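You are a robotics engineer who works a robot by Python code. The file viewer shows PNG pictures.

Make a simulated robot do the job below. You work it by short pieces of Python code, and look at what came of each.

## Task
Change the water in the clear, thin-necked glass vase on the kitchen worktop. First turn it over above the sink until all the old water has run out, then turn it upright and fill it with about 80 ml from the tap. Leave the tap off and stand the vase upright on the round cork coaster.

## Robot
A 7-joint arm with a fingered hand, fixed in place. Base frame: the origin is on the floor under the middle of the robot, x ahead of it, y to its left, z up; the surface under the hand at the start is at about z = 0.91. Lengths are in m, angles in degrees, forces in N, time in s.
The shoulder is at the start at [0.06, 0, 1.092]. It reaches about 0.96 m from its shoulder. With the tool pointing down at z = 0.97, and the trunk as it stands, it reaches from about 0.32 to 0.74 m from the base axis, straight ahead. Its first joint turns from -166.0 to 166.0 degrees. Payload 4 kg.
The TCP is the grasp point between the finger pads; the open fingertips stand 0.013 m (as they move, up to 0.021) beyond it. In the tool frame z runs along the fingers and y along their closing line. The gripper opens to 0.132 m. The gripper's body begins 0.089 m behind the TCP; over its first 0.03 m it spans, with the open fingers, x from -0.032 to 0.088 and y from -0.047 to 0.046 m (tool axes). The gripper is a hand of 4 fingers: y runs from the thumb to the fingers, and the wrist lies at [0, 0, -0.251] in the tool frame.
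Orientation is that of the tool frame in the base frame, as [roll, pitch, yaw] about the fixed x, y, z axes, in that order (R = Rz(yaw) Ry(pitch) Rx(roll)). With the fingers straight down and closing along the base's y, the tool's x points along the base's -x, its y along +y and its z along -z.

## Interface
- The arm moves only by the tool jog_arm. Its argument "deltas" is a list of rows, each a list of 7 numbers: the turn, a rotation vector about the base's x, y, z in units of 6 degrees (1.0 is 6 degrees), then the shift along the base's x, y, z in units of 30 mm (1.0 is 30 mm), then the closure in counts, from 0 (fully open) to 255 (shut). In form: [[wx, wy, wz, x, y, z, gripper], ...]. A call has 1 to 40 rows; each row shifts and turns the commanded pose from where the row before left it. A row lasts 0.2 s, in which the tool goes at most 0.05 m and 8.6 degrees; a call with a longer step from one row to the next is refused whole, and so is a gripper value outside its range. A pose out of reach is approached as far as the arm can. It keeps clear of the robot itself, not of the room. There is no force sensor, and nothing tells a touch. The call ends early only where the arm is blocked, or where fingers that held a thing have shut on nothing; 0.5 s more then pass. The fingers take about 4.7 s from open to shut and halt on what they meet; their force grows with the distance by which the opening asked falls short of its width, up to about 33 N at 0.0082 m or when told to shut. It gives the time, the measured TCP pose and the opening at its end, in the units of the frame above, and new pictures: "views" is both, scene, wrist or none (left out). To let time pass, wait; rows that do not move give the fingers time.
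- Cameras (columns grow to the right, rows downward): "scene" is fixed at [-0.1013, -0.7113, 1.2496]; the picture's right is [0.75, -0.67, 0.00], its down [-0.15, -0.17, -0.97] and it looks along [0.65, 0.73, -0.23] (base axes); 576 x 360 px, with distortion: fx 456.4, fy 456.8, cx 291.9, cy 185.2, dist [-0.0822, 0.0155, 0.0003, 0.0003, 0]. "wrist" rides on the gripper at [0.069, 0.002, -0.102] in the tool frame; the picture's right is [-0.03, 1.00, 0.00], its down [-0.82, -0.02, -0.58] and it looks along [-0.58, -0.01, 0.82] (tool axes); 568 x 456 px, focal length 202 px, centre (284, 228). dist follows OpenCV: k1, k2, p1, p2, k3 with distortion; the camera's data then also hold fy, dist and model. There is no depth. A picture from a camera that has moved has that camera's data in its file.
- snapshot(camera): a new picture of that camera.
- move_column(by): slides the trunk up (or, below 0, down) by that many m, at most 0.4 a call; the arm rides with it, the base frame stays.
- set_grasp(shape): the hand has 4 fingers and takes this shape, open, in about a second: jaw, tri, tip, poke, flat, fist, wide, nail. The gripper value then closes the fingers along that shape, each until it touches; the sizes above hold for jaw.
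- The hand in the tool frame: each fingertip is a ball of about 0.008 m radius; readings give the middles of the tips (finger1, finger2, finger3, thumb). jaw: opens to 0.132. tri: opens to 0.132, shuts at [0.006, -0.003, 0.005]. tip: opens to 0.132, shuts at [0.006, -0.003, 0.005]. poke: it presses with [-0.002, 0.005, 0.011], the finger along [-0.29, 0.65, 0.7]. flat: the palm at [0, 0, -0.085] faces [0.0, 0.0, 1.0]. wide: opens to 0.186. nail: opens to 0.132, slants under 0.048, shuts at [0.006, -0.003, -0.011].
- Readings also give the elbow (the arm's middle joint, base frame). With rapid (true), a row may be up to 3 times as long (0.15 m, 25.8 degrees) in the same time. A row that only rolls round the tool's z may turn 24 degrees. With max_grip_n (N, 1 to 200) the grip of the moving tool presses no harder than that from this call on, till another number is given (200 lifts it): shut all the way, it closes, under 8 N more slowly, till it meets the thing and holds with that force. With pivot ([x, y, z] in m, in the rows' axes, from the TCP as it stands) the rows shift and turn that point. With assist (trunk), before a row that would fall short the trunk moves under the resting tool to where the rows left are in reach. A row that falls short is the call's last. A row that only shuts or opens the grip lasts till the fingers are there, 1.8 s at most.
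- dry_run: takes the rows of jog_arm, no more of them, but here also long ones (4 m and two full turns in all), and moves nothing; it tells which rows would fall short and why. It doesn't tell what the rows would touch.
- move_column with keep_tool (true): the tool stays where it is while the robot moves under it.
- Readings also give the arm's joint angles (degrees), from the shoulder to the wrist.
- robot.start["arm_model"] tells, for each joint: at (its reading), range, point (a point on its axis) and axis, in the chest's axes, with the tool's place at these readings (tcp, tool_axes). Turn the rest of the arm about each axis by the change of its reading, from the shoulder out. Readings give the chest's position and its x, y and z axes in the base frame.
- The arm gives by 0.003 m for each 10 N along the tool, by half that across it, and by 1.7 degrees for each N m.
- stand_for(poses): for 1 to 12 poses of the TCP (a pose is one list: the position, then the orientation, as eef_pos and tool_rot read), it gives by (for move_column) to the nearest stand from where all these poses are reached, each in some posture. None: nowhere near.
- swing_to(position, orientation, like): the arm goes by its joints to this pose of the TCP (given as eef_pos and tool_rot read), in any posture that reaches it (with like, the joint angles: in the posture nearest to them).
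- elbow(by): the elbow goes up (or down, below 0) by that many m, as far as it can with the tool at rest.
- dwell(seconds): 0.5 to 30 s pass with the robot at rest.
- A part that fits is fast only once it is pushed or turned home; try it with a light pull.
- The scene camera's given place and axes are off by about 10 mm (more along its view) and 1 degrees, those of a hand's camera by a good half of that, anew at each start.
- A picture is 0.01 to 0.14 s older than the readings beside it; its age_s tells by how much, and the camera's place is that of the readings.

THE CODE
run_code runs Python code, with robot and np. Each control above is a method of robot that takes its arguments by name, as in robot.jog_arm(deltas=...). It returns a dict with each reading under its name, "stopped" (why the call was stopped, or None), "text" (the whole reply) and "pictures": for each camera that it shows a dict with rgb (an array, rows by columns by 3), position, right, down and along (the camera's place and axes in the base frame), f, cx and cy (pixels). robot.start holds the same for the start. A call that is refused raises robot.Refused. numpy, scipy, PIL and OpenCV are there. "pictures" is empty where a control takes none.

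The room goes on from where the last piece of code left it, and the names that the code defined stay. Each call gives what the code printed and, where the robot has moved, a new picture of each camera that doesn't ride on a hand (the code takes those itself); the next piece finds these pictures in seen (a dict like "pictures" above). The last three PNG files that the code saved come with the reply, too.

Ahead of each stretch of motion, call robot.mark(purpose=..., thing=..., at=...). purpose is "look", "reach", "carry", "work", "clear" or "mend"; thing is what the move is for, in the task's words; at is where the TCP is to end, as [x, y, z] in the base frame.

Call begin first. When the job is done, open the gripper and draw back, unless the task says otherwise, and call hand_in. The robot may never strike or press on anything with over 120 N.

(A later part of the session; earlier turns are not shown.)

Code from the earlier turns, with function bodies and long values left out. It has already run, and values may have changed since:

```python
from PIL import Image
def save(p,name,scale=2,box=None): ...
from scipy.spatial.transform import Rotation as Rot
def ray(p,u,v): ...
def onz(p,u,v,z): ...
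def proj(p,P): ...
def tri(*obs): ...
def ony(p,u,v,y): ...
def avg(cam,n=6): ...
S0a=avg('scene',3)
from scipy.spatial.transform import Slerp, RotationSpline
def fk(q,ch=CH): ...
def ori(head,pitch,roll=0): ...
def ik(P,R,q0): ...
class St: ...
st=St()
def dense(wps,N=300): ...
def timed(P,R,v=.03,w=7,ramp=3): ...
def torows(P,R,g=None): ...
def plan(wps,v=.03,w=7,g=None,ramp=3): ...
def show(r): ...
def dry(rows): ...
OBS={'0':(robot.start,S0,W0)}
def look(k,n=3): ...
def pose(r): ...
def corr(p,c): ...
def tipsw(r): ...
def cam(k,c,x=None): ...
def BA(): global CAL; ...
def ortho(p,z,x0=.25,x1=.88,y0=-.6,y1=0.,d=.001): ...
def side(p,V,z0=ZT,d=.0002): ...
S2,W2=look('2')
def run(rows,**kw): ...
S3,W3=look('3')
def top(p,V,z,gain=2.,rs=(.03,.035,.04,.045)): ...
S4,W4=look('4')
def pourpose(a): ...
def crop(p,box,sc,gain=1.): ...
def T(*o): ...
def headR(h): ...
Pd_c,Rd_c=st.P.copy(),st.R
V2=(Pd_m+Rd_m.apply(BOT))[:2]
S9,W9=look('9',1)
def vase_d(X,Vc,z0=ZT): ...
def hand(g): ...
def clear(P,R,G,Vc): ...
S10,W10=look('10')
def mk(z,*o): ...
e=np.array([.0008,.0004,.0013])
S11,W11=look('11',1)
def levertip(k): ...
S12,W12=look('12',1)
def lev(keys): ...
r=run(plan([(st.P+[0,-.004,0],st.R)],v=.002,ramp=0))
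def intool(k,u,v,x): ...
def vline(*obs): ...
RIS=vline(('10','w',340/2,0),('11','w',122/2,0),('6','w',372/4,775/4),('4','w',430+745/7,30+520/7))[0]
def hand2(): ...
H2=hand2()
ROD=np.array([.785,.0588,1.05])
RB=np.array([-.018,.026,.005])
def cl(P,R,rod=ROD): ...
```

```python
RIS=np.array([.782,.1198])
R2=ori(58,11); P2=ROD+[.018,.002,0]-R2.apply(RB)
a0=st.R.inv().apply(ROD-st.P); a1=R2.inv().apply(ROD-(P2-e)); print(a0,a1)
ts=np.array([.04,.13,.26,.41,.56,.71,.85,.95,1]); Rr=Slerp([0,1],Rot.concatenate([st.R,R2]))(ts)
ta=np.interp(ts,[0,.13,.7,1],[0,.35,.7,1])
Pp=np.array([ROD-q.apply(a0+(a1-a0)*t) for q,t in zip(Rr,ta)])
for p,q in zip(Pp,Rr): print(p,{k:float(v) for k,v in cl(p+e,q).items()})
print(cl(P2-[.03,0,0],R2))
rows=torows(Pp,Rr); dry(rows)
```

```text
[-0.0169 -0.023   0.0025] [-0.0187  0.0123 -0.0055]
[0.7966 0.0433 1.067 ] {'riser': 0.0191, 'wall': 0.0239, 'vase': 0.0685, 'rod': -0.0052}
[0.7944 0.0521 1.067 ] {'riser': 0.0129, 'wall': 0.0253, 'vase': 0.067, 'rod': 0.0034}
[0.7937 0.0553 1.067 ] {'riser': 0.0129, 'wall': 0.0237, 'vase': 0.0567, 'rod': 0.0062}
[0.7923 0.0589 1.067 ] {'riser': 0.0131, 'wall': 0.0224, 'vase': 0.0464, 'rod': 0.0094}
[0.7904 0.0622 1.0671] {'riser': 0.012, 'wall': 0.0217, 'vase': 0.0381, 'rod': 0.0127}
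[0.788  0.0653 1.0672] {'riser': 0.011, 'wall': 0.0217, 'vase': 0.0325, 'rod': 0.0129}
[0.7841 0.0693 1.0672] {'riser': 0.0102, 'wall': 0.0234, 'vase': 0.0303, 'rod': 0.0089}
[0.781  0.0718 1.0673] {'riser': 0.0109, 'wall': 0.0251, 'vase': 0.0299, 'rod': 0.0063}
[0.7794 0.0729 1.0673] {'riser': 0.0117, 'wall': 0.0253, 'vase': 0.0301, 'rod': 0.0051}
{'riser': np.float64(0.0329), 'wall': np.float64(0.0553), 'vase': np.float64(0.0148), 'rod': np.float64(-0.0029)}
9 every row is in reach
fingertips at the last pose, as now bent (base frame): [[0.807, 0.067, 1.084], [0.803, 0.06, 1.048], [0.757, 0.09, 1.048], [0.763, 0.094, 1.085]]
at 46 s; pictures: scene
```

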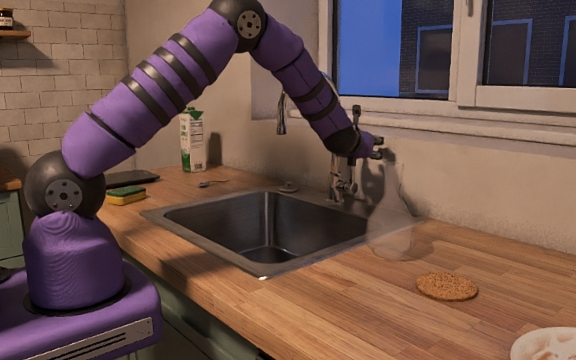

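```python
R2=ori(59,17); P2=ROD+[.0175,.001,0]-R2.apply(RB)
a1=R2.inv().apply(ROD-(P2-e)); Rr=Slerp([0,1],Rot.concatenate([st.R,R2]))(ts)
Pp=np.array([ROD-q.apply(a0+(a1-a0)*t) for q,t in zip(Rr,ta)])
C=[cl(p+e,q) for p,q in zip(Pp,Rr)]; mn={k:float(min(c[k] for c in C[1:])) for k in C[0]}; print(mn,cl(P2-[.03,0,0],R2))
assert mn['riser']>.006 and mn['vase']>.03
robot.mark(purpose='reach',thing='tap lever, from behind',at=[float(x) for x in P2])
r=run(torows(Pp,Rr)); print(tipsw(r))
S14,W14=look('14',1)
Image.fromarray(lev(['11','13','14'])).save('o.png')
```

```text
{'riser': 0.0087, 'wall': 0.0202, 'vase': 0.0433, 'rod': 0.0031} {'riser': np.float64(0.0306), 'wall': np.float64(0.0524), 'vase': np.float64(0.032), 'rod': np.float64(-0.0023)}
{'time_s': 48.5, 'stopped': None, 'eef_pos': [0.7797, 0.0732, 1.0669], 'tool_rot': [179.8, -72.9, 59.2], 'grip_width': 0.0364, 'joint angles': [19.6, 52.4, 12.6, 71.3, 76.4, 59.6, -28.1], 'chest position': [0.0003, 0.0006, 1.0909]}
err [ 0.     -0.     -0.0005] [-0.12  0.    0.01]
[[0.8078 0.0694 1.0822]
 [0.8021 0.0586 1.0487]
 [0.7569 0.0859 1.0478]
 [0.7628 0.0956 1.0836]]
t None
t None
at 48 s; pictures: scene, s.png, w.png, o.png
```

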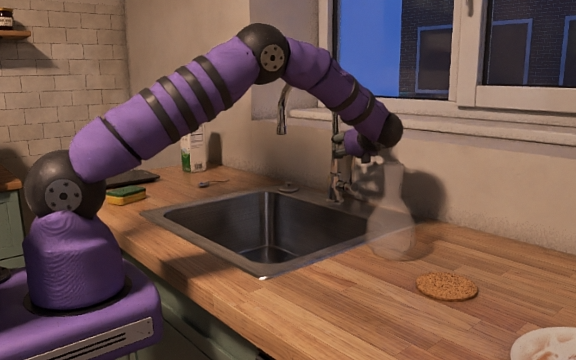

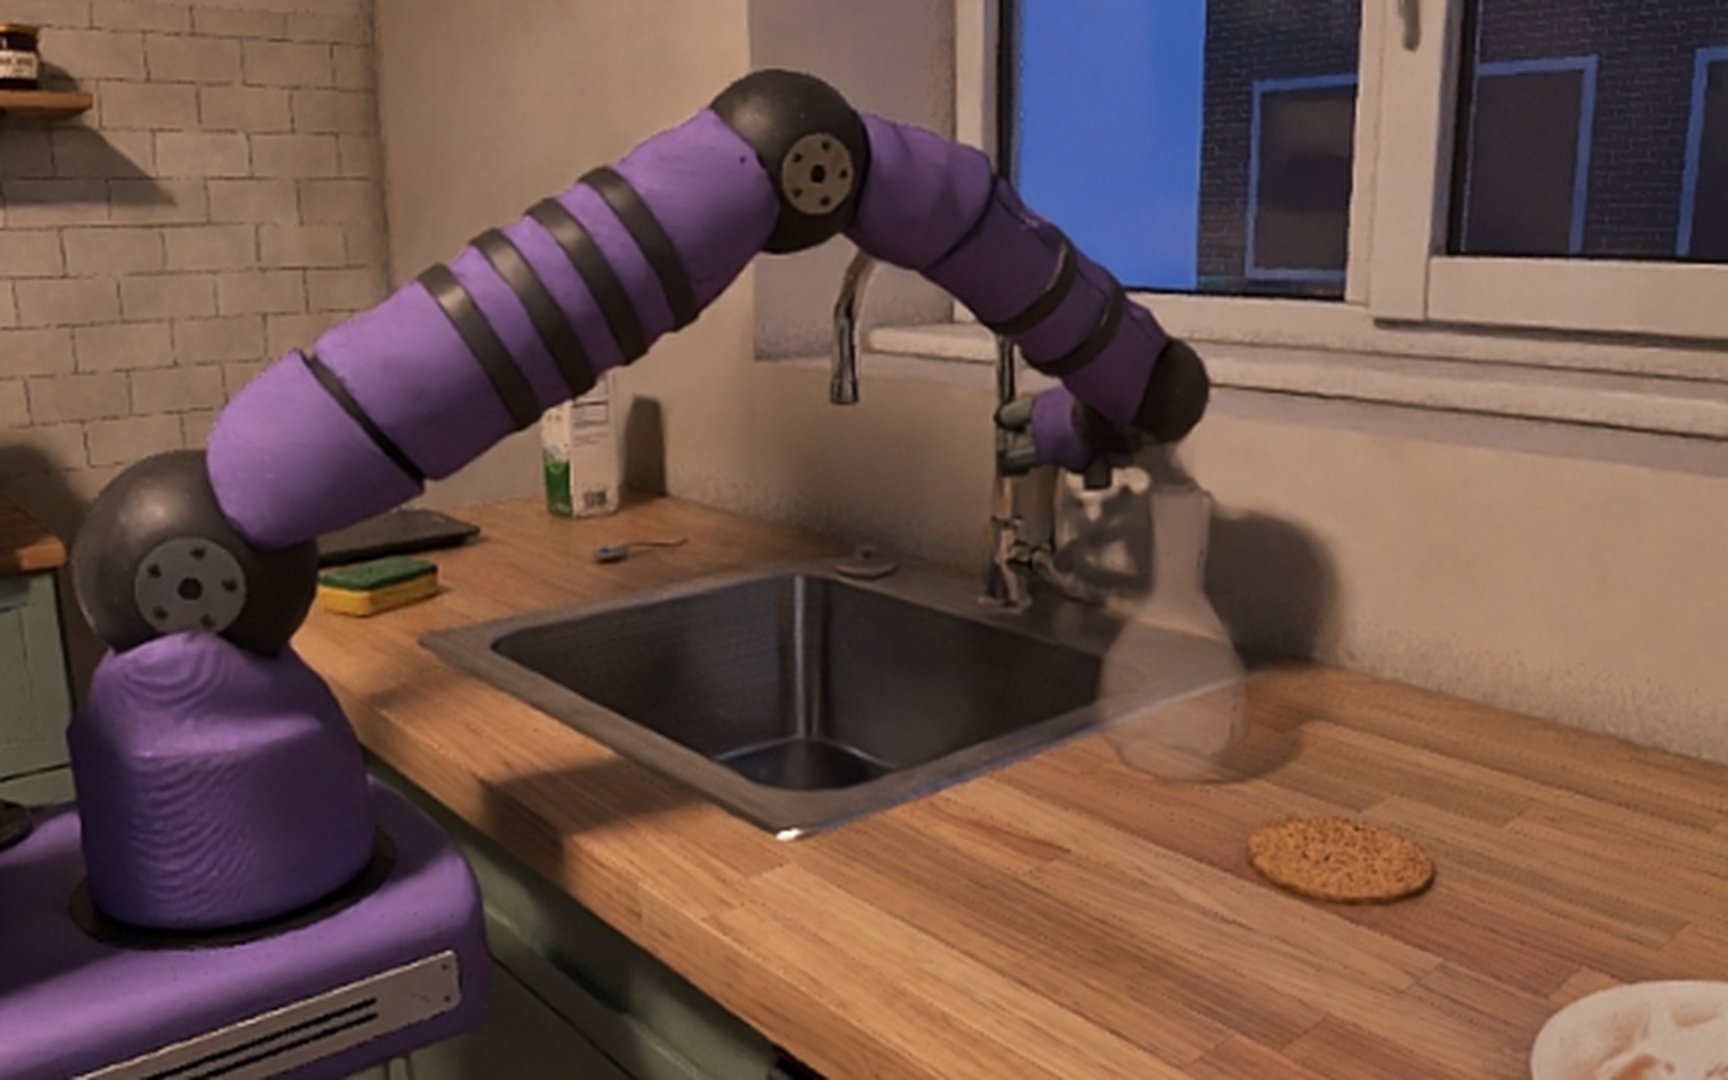

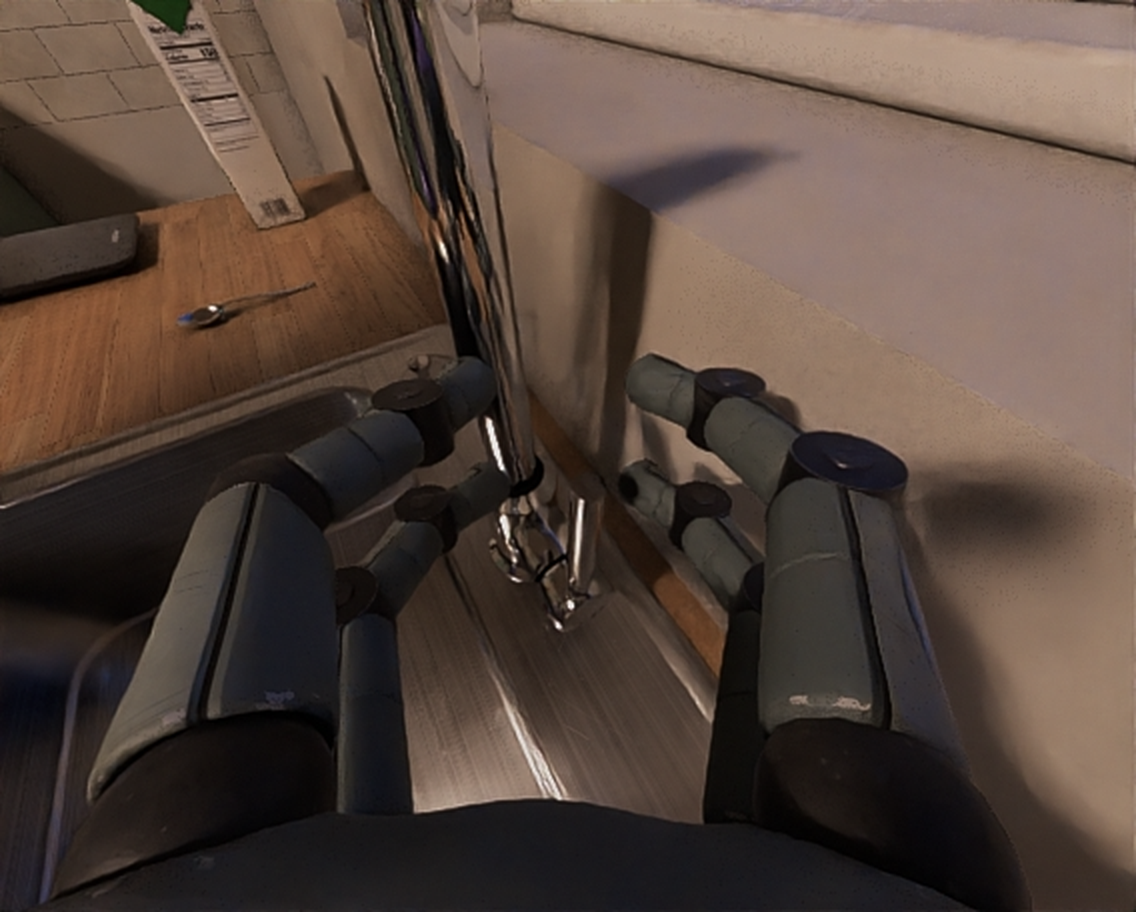

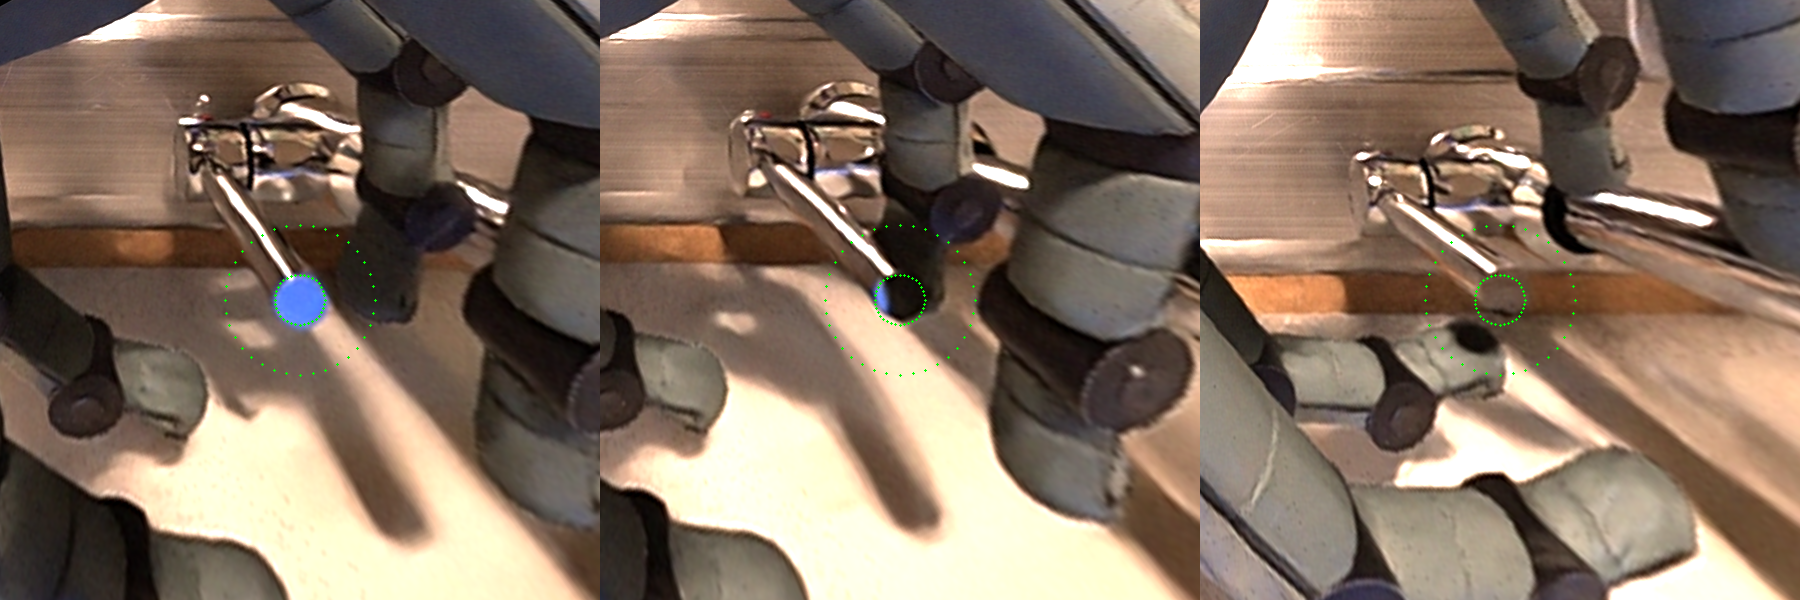

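```python
tg=st.P+[-.014,.0015,0]
robot.mark(purpose='work',thing='tap lever: draw forward to open a little',at=[float(x) for x in tg])
r=run(plan([(tg,st.R)],v=.004,ramp=1)); print(tipsw(r))
S15,W15=look('15',1)
Image.fromarray(lev(['11','14','15'])).save('o.png')
```

```text
{'time_s': 49.9, 'stopped': None, 'eef_pos': [0.7672, 0.0745, 1.0657], 'tool_rot': [179.4, -73.0, 59.7], 'grip_width': 0.0367, 'joint angles': [20.5, 50.4, 13.4, 75.5, 77.5, 59.1, -30.7], 'chest position': [0.0007, 0.0006, 1.0909]}
err [ 0.0015 -0.0002 -0.0017] [-0.09 -0.15  0.13]
[[0.7953 0.0707 1.0811]
 [0.7927 0.0605 1.0467]
 [0.7444 0.0872 1.0465]
 [0.7502 0.0968 1.0824]]
t None
t None
at 50 s; pictures: scene, s.png, w.png, o.png
```

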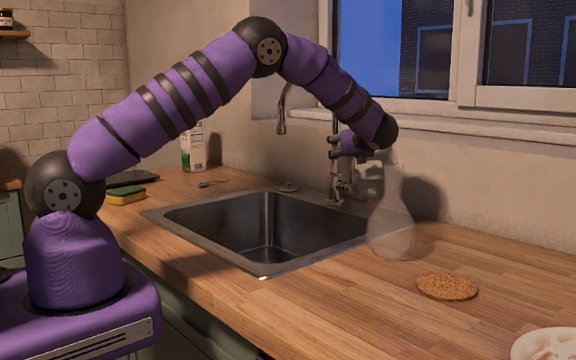

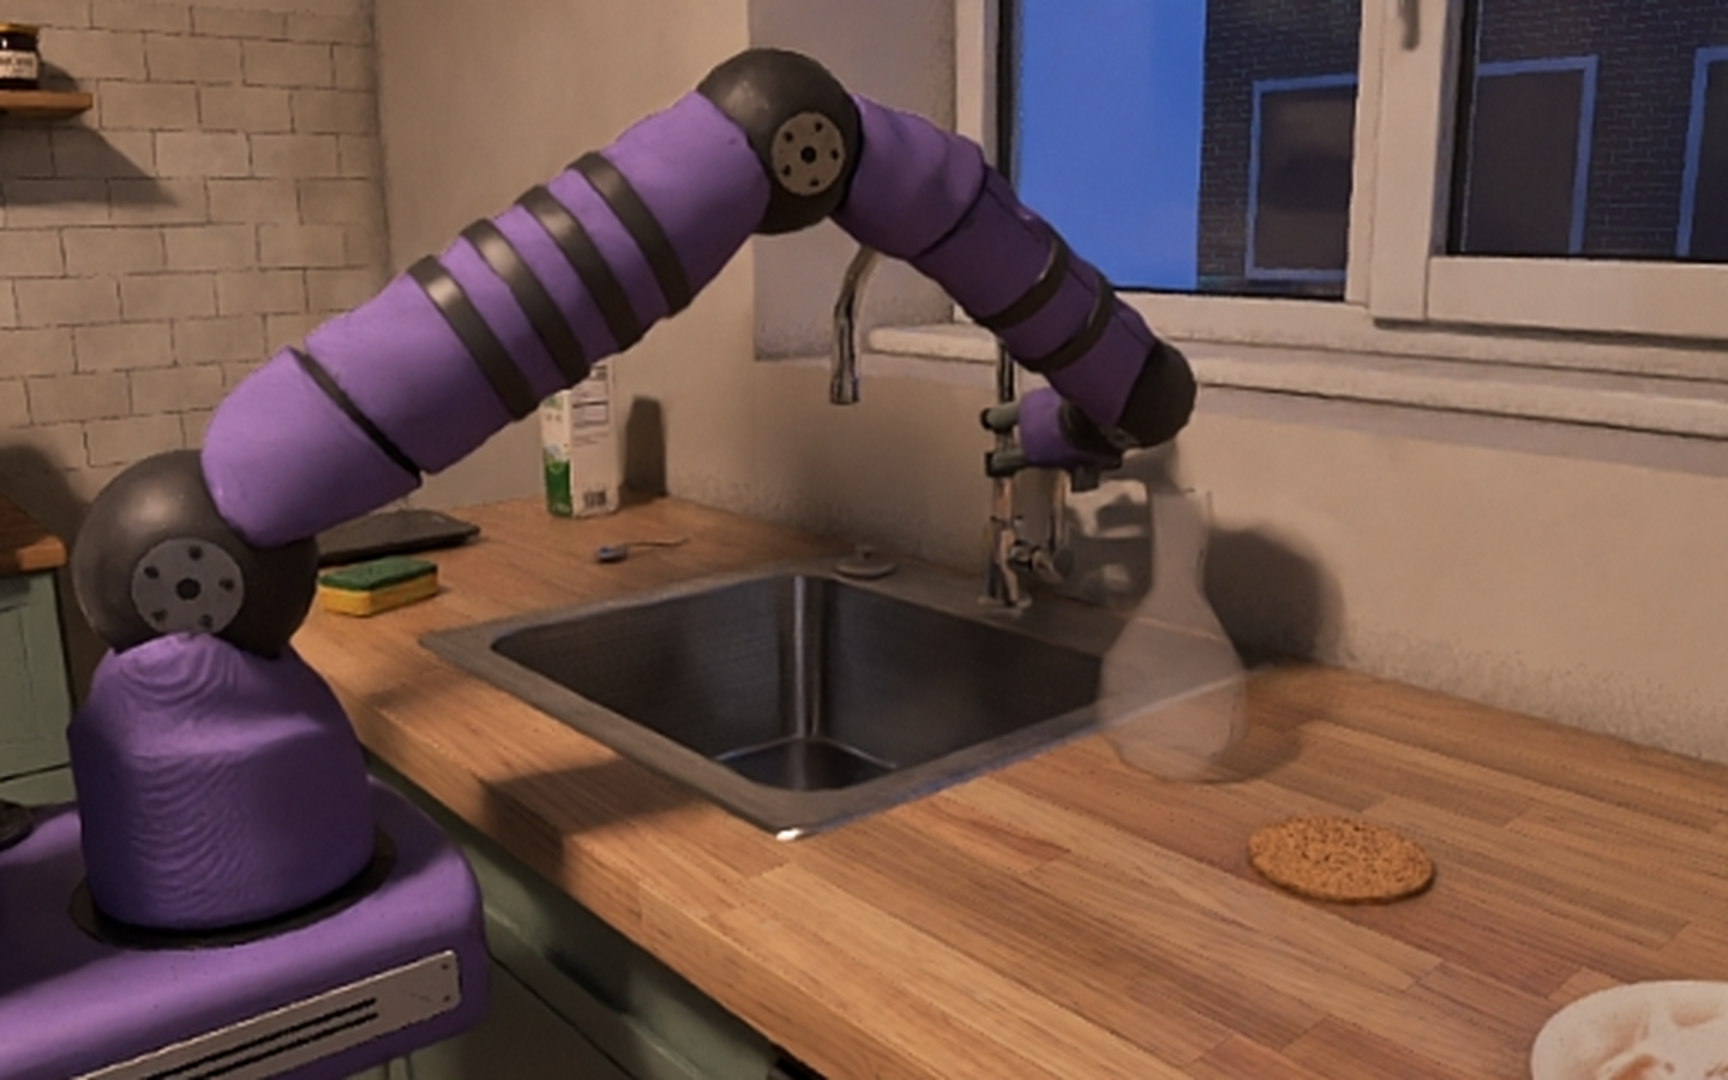

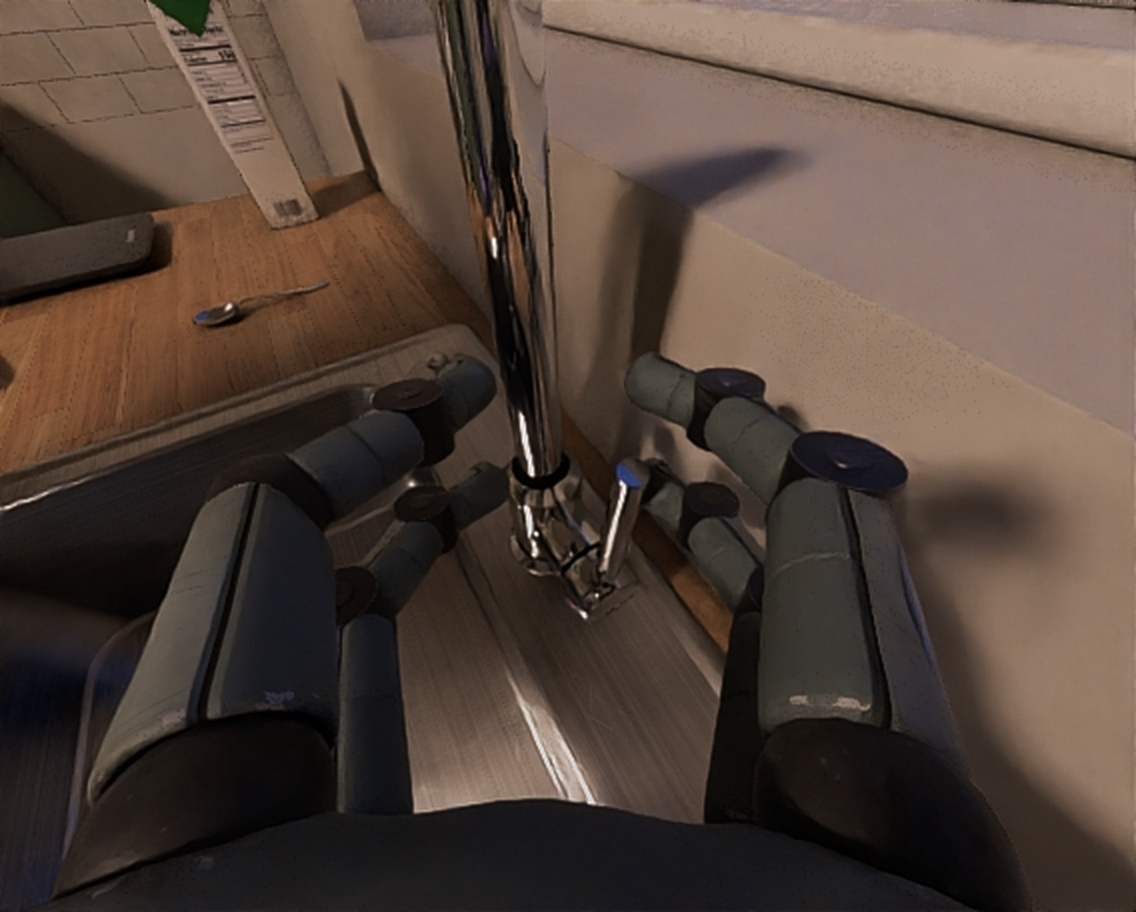

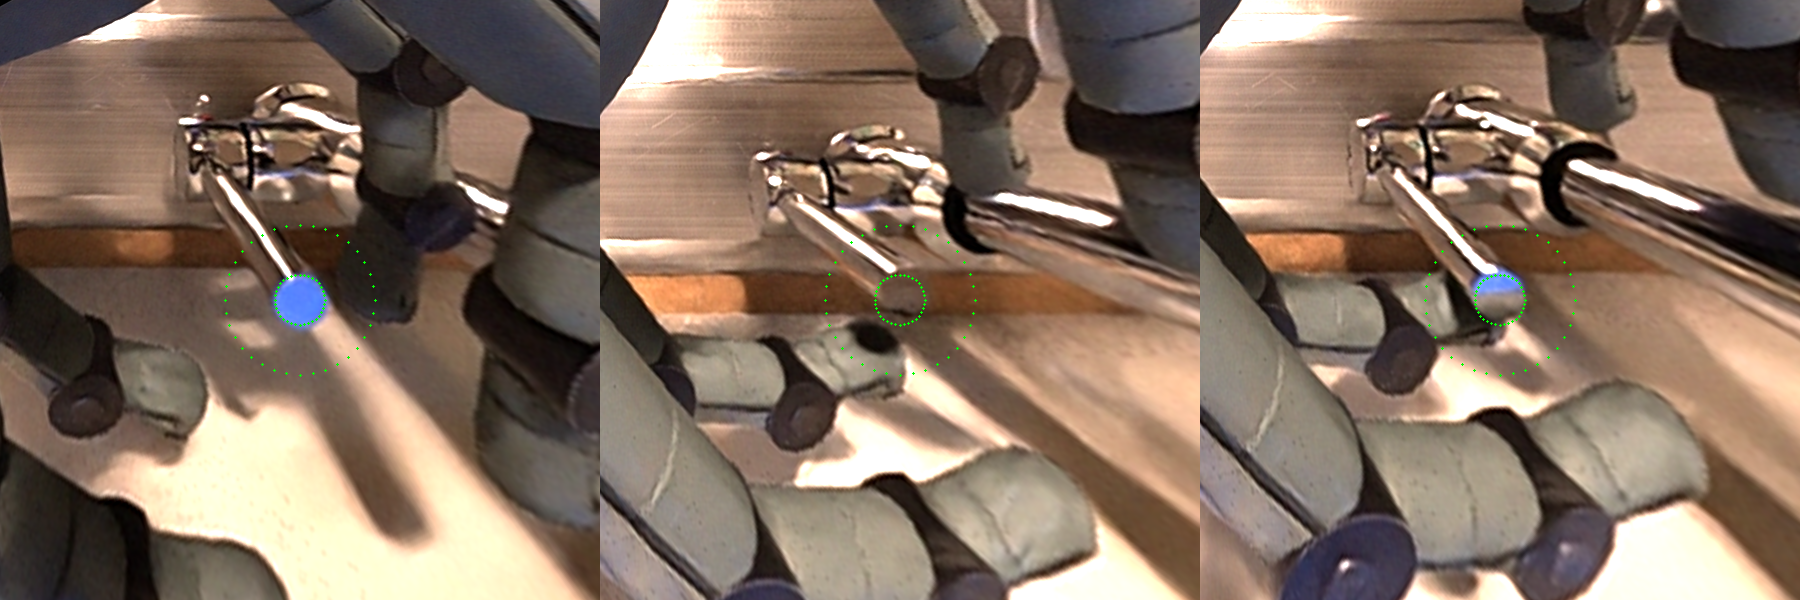

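```python
r=run(plan([(st.P+[-.005,0.0005,0],st.R)],v=.0025,ramp=0)); print(tipsw(r),r['fingertips'])
S16,W16=look('16',1)
Image.fromarray(lev(['14','15','16'])).save('o.png')
```

```text
{'time_s': 51.0, 'stopped': None, 'eef_pos': [0.7632, 0.0754, 1.0678], 'tool_rot': [179.1, -73.0, 59.8], 'grip_width': 0.037, 'joint angles': [20.7, 49.9, 13.6, 76.8, 77.8, 58.9, -31.6], 'chest position': [0.0007, 0.0005, 1.091]}
err [0.0025 0.0002 0.0004] [-0.13 -0.23 -0.06]
[[0.7913 0.0715 1.0832]
 [0.7867 0.0602 1.0493]
 [0.7405 0.0881 1.0486]
 [0.7463 0.0978 1.0845]] [[0.0179, 0.0261, 0.0062], [-0.0181, 0.0279, 0.0046], [-0.0185, -0.0261, 0.0048], [0.0191, -0.026, 0.0051]]
t None
t None
at 51 s; pictures: scene, s.png, w.png, o.png
```

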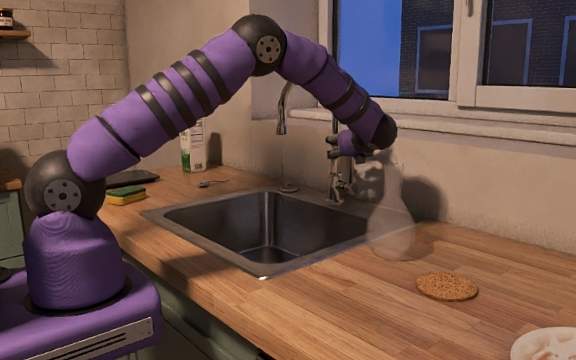

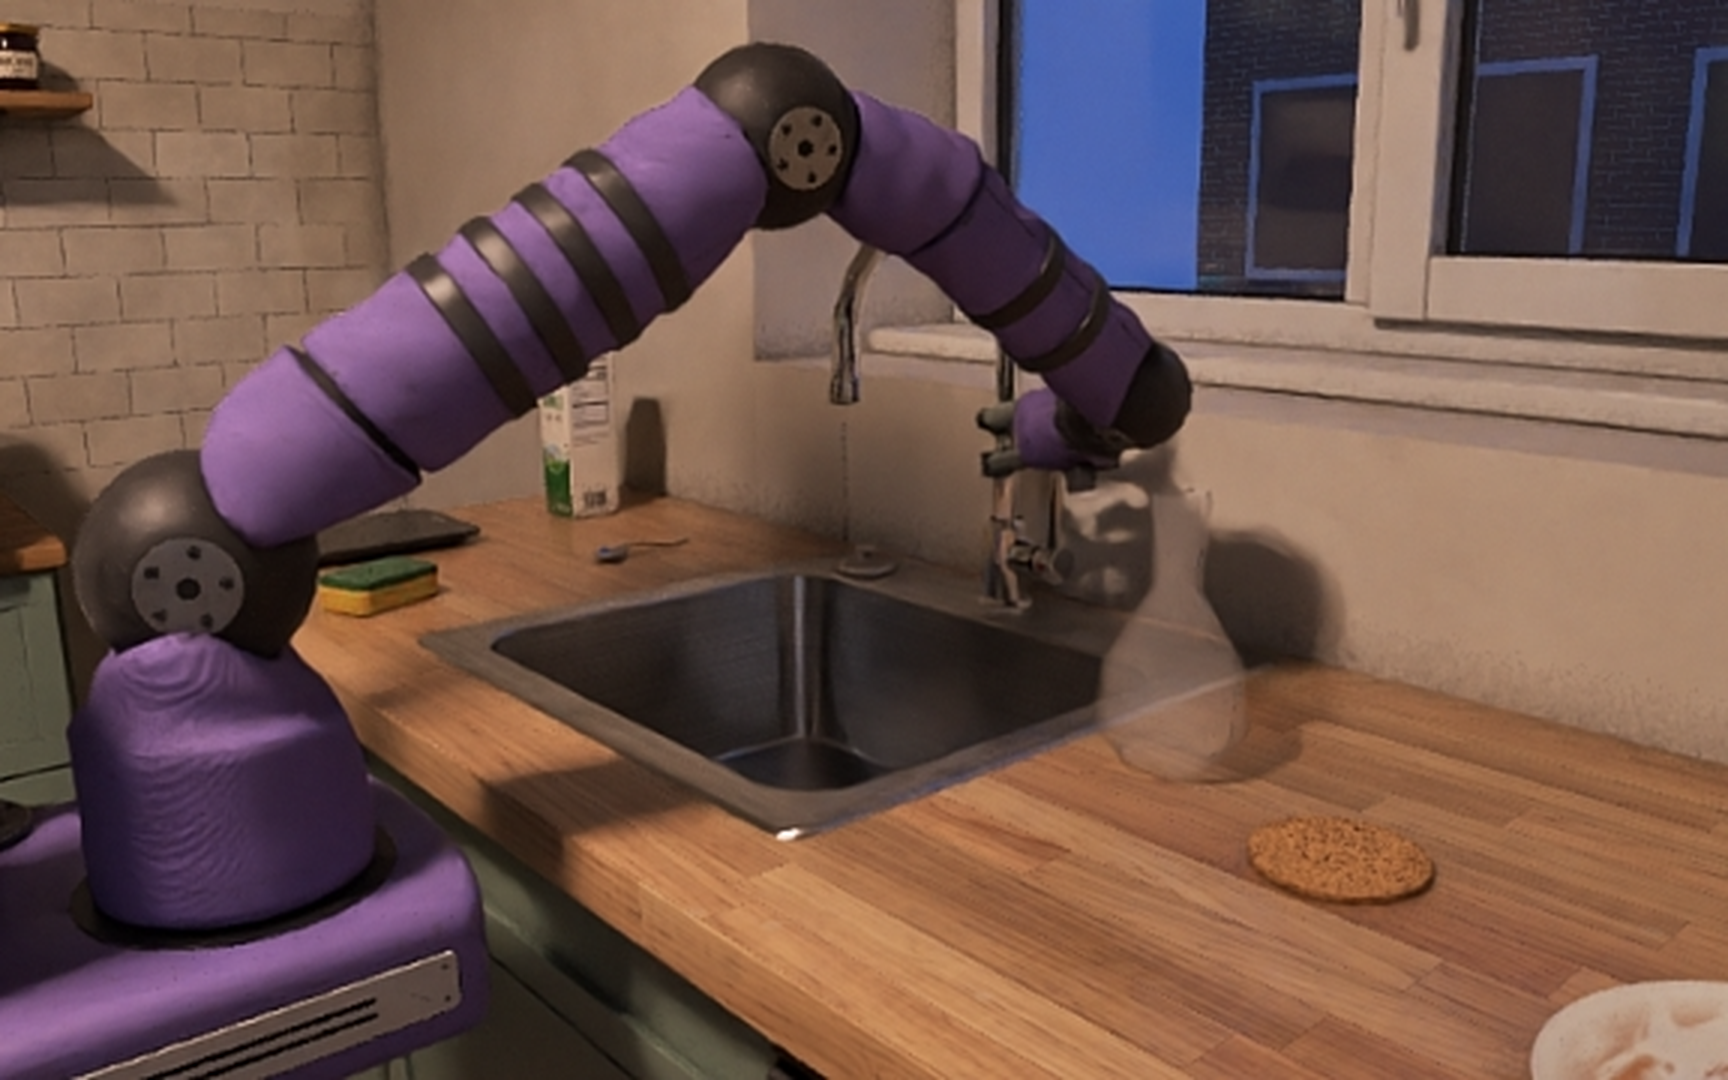

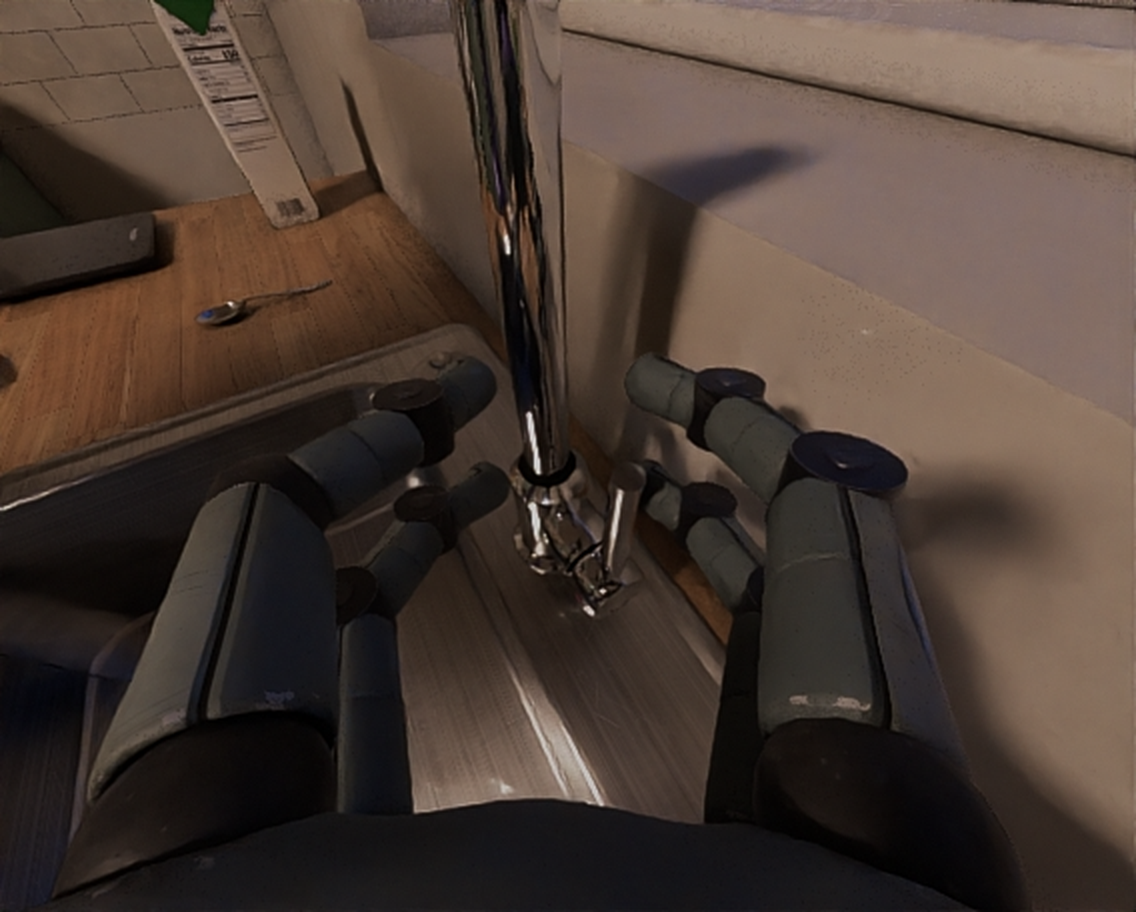

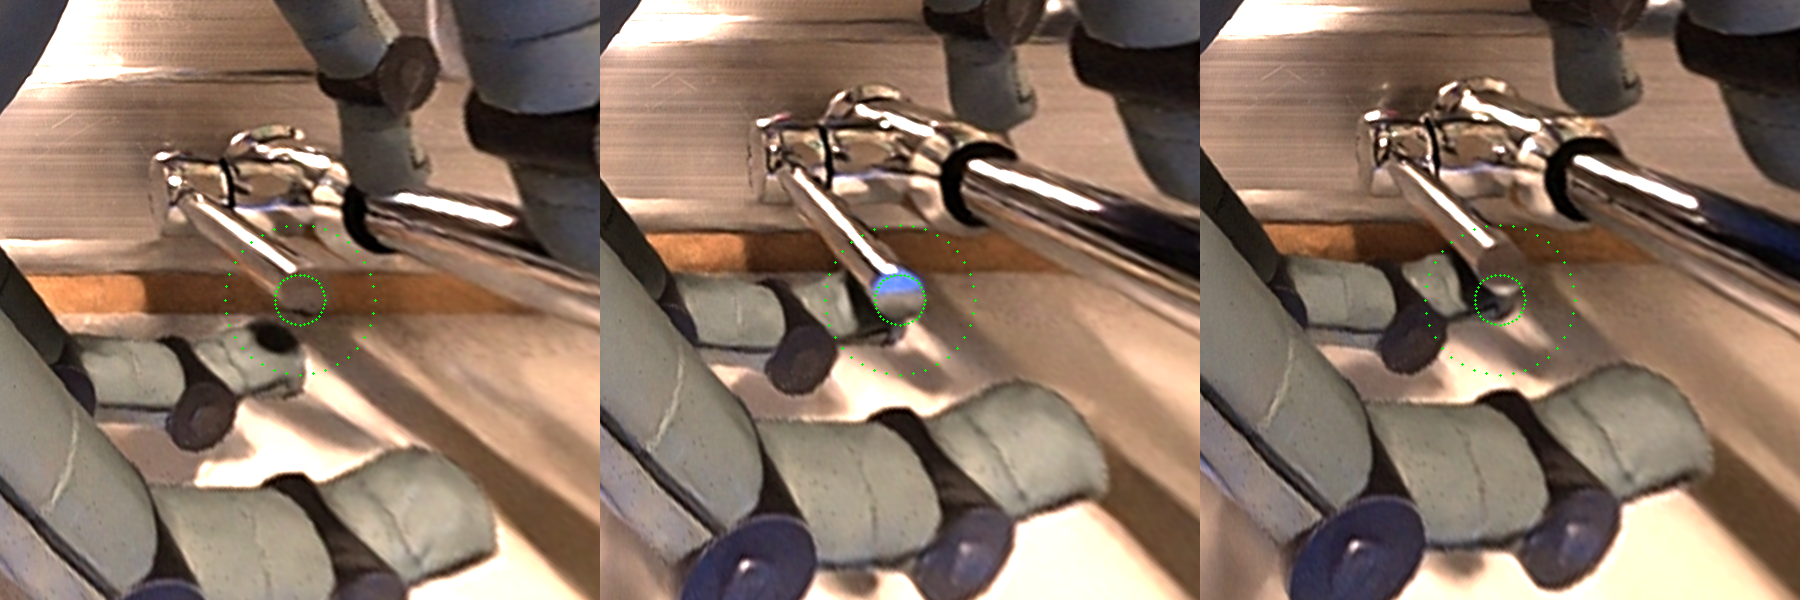

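```python
ims=[crop(S15,(262,120,302,270),7,1.8),crop(S16,(262,120,302,270),7,1.8)]
s=robot.snapshot(camera='scene'); print(s['text']); ims.append(crop(s['pictures']['scene'],(262,120,302,270),7,1.8))
r=robot.dwell(seconds=.5); st.last=r; show(r)
for i in range(3):
    s=robot.snapshot(camera='scene'); ims.append(crop(s['pictures']['scene'],(262,120,302,270),7,1.8))
Image.fromarray(np.hstack(ims)).save('s.png')
```

```text
taken
{'time_s': 55.8, 'stopped': None, 'eef_pos': [0.7637, 0.0746, 1.0672], 'tool_rot': [179.3, -72.9, 59.7], 'grip_width': 0.0365, 'joint angles': [20.7, 49.8, 13.6, 77.0, 77.9, 58.8, -31.7], 'chest position': [0.0006, 0.0005, 1.0909]}
at 56 s; pictures: scene, s.png
```

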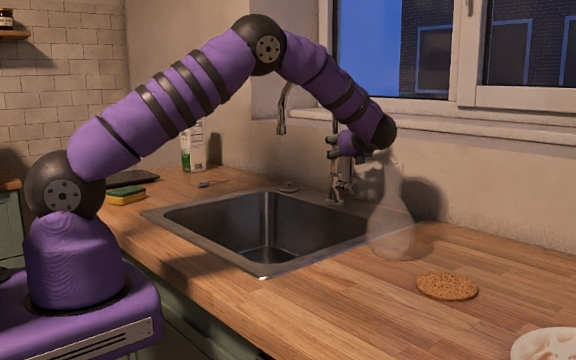

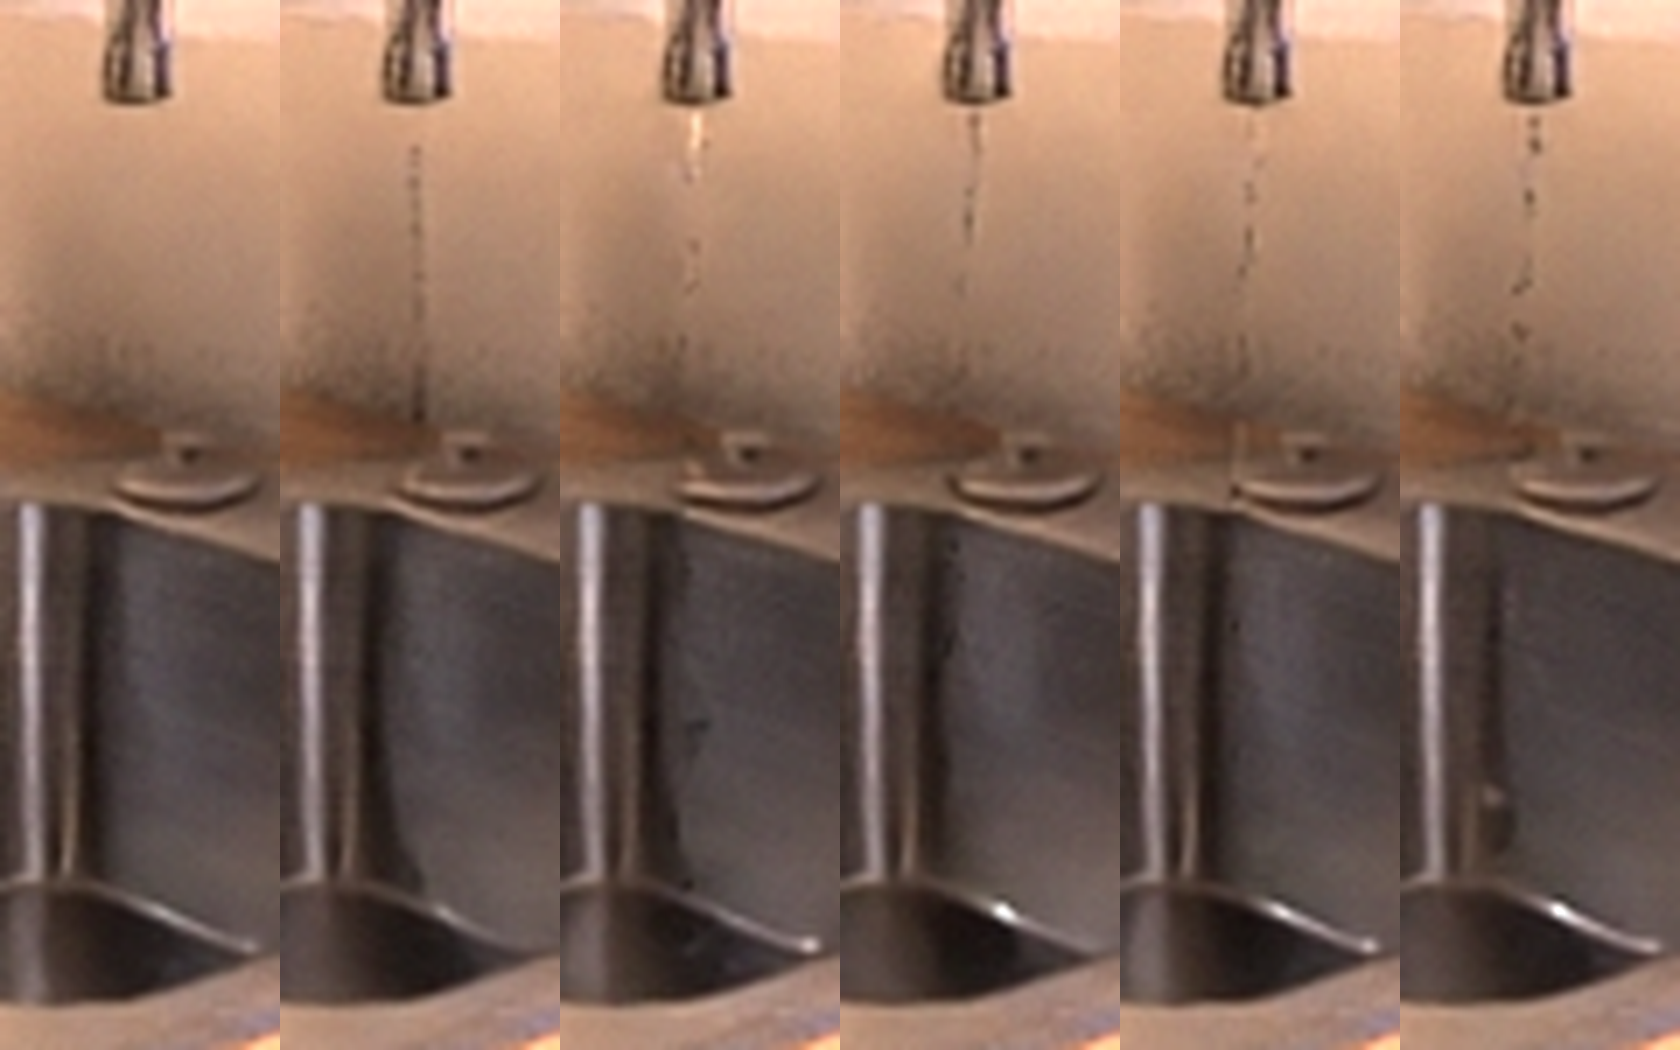

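```python
def circ(pts):
    A=np.c_[2*pts,np.ones(len(pts))]; s=np.linalg.lstsq(A,(pts**2).sum(1),rcond=None)[0]; return s[:2],np.sqrt(s[2]+s[:2]@s[:2])
def refr(p,u,v,z,dep):
    o,d=ray(p,u,v); X=o+d*(z-o[2])/d[2]; h=d[:2]/1.33; return X[:2]+h/np.sqrt(1-h@h)*dep
D={('3','w'):((170,0,4),[(228,1010),(245,935),(300,878),(370,848),(440,840),(520,850),(600,885),(655,945),(675,1015),(655,1095),(590,1175),(470,1219),(360,1208),(275,1160),(238,1090)],[(303,1030),(312,1090),(365,1152),(450,1175),(530,1155),(585,1100),(605,1030)]),
   ('1','w'):((190,0,5),[(288,935),(320,870),(380,838),(450,830),(530,845),(585,880),(606,925),(570,985),(500,1018),(440,1024),(370,1015),(310,975)],[(335,945),(350,985),(400,1012),(445,1019),(500,1005),(545,975),(557,940)]),
   ('0','w'):((300,85,8),[(148,420),(170,300),(250,210),(370,172),(470,210),(525,300),(525,420),(450,530),(320,585),(220,555),(165,490)],[(193,400),(215,305),(270,250),(350,228),(430,255),(205,465),(255,515)])}
for k,((x0,y0,sc),a,b) in D.items():
    p=cam(*k); f=lambda q:(x0+q[0]/sc-.4,y0+q[1]/sc-.4)
    for z in (.927,.9284,.930): print(k,z,circ(np.array([onz(p,*f(q),z)[:2] for q in a])))
    c,_=circ(np.array([onz(p,*f(q),.9284)[:2] for q in a])); dirn=c-p['position'][:2]; dirn/=np.linalg.norm(dirn)
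    for dep in (.010,.012,.014,.016):
        cb,rb=circ(np.array([refr(p,*f(q),.9284,dep) for q in b])); print('   depth',dep,round((cb-c)@dirn,4),round(rb,4))
Image.fromarray(np.hstack([crop(p,(200,0,370,330),3,2) for p in (W2,W3,W4,W9)])).save('wc.png')
Image.fromarray(np.hstack([crop(S4,(225,180,285,215),15,1.6),crop(S0a,(310,250,370,285),15,1.3)])).save('s.png')
wps=[([.770,.072,1.076],ori(59,17)),([.755,.035,1.13],ori(55,16)),([.67,-.08,1.168],ori(48,14)),([.588,-.19,1.16],headR(45)),([.563,-.232,1.07],Rd_c),([.5805,-.2145,.9555],Rd_c)]
P,R=timed(*dense(wps),.03,6); n=len(P); G=np.clip(185-(np.arange(n)-3)*25,0,185)
print(clear(P,R,G,V2)); print([float(cl(p,q)['vase']) for p,q in zip(P[:14],R[:14])],[float(cl(p,q)['riser']) for p,q in zip(P[:7],R[:7])]); print(np.c_[P,G])
```

```text
('3', 'w') 0.927 (array([ 0.4499, -0.2004]), np.float64(0.04050671479899804))
('3', 'w') 0.9284 (array([ 0.4494, -0.2012]), np.float64(0.04003786521743942))
('3', 'w') 0.93 (array([ 0.4488, -0.2021]), np.float64(0.039502037124238096))
   depth 0.01 -0.0028 0.0275
   depth 0.012 -0.0019 0.0278
   depth 0.014 -0.001 0.0281
   depth 0.016 -0.0001 0.0284
('1', 'w') 0.927 (array([ 0.4504, -0.1989]), np.float64(0.03918166900285648))
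('1', 'w') 0.9284 (array([ 0.4494, -0.2005]), np.float64(0.03882920384419556))
('1', 'w') 0.93 (array([ 0.4483, -0.2023]), np.float64(0.03842638652000126))
   depth 0.01 -0.002 0.0278
   depth 0.012 -0.0005 0.028
   depth 0.014 0.001 0.0282
   depth 0.016 0.0026 0.0284
('0', 'w') 0.927 (array([ 0.4485, -0.2034]), np.float64(0.03858834950247314))
('0', 'w') 0.9284 (array([ 0.4482, -0.2037]), np.float64(0.03843702681303578))
('0', 'w') 0.93 (array([ 0.4479, -0.2041]), np.float64(0.038264086596535386))
   depth 0.01 -0.0005 0.0283
   depth 0.012 -0.0001 0.0284
   depth 0.014 0.0004 0.0285
   depth 0.016 0.0008 0.0287
[0.041 0.045 0.051 0.057 0.061 0.068 0.074 0.074 0.064 0.058 0.057 0.059 0.058 0.057 0.047 0.043 0.047 0.047 0.036 0.024 0.019 0.016 0.017]
[0.0413, 0.0454, 0.0505, 0.0571, 0.0608, 0.049, 0.0361, 0.0333, 0.0355, 0.044, 0.057, 0.0586, 0.0498, 0.0411] [0.0194, 0.0221, 0.0338, 0.0526, 0.0778, 0.1045, 0.132]
[[  0.7673   0.0736   1.0721 185.    ]
 [  0.7692   0.0671   1.0863 185.    ]
 [  0.7645   0.0549   1.1075 185.    ]
 [  0.7559   0.0369   1.1286 185.    ]
 [  0.743    0.0146   1.1419 160.    ]
 [  0.7271  -0.0075   1.1521 135.    ]
 [  0.7098  -0.0295   1.1599 110.    ]
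 [  0.6919  -0.0518   1.1653  85.    ]
 [  0.674   -0.0746   1.1679  60.    ]
 [  0.6566  -0.0979   1.1678  35.    ]
 [  0.6389  -0.121    1.167   10.    ]
 [  0.6212  -0.144    1.1656   0.    ]
 [  0.6038  -0.1673   1.1635   0.    ]
 [  0.5874  -0.191    1.1597   0.    ]
 [  0.5761  -0.2095   1.1412   0.    ]
 [  0.5688  -0.2218   1.1159   0.    ]
 [  0.5642  -0.23     1.0884   0.    ]
 [  0.5631  -0.232    1.0595   0.    ]
 [  0.5647  -0.2312   1.0304   0.    ]
 [  0.5685  -0.228    1.0018   0.    ]
 [  0.5736  -0.2226   0.978    0.    ]
 [  0.578   -0.2175   0.9628   0.    ]
 [  0.5805  -0.2145   0.9555   0.    ]]
at 56 s; pictures: s.png
```

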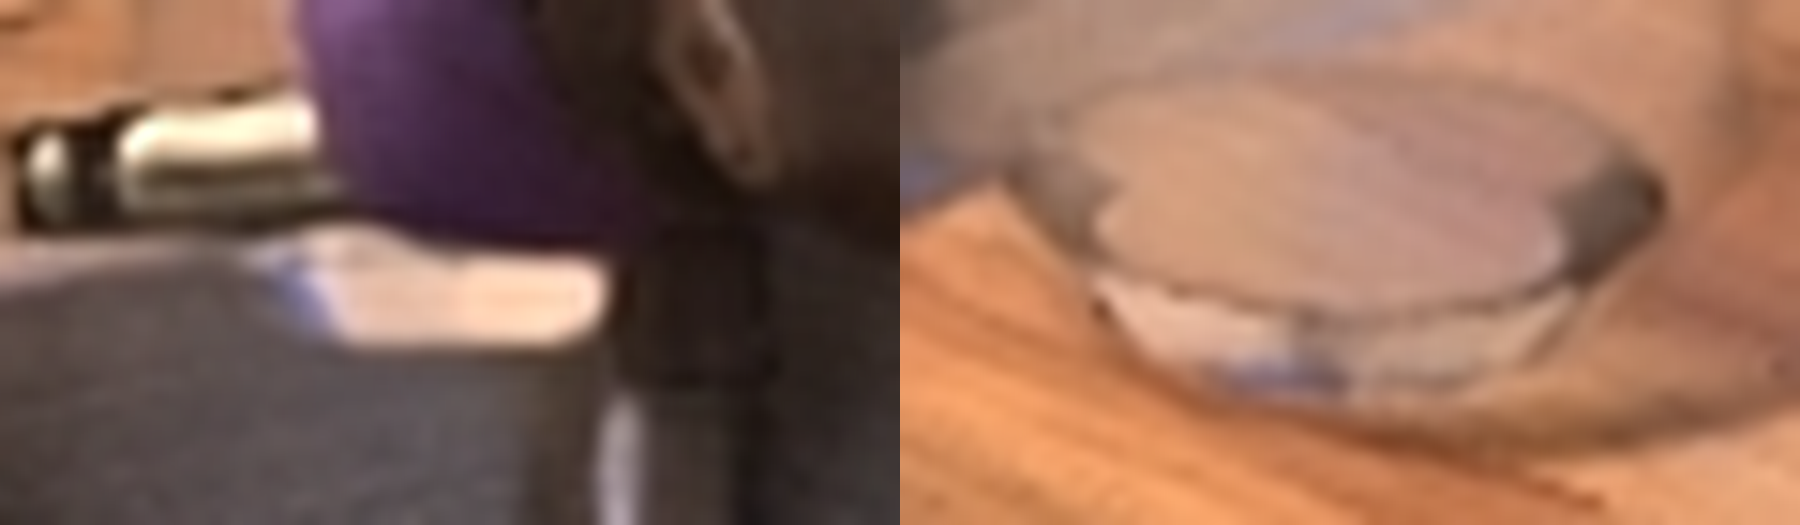

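```python
wps[2]=([.67,-.08,1.175],ori(48,14)); wps[3]=([.588,-.19,1.165],headR(45))
P,R=timed(*dense(wps),.03,6); n=len(P); G=np.clip(185-(np.arange(n)-1)*13,0,185)
robot.mark(purpose='reach',thing='glass vase',at=[.5805,-.2145,.9555])
r=run(torows(P,R,G))
S17,W17=look('17',1)
Image.fromarray(np.hstack([crop(p,(170,0,390,330),3,2) for p in (W2,W9,W17)])).save('wc.png')
```

```text
{'time_s': 61.4, 'stopped': None, 'eef_pos': [0.5815, -0.2145, 0.9558], 'tool_rot': [178.2, -75.8, 47.1], 'grip_width': 0.1315, 'joint angles': [51.1, 53.6, 4.5, 95.4, 77.5, 76.7, -58.3], 'chest position': [0.0004, 0.0004, 1.0911]}
err [0.001  0.     0.0003] [-0.21 -0.07  0.22]
t None
t None
at 62 s; pictures: scene, s.png, w.png, wc.png
```

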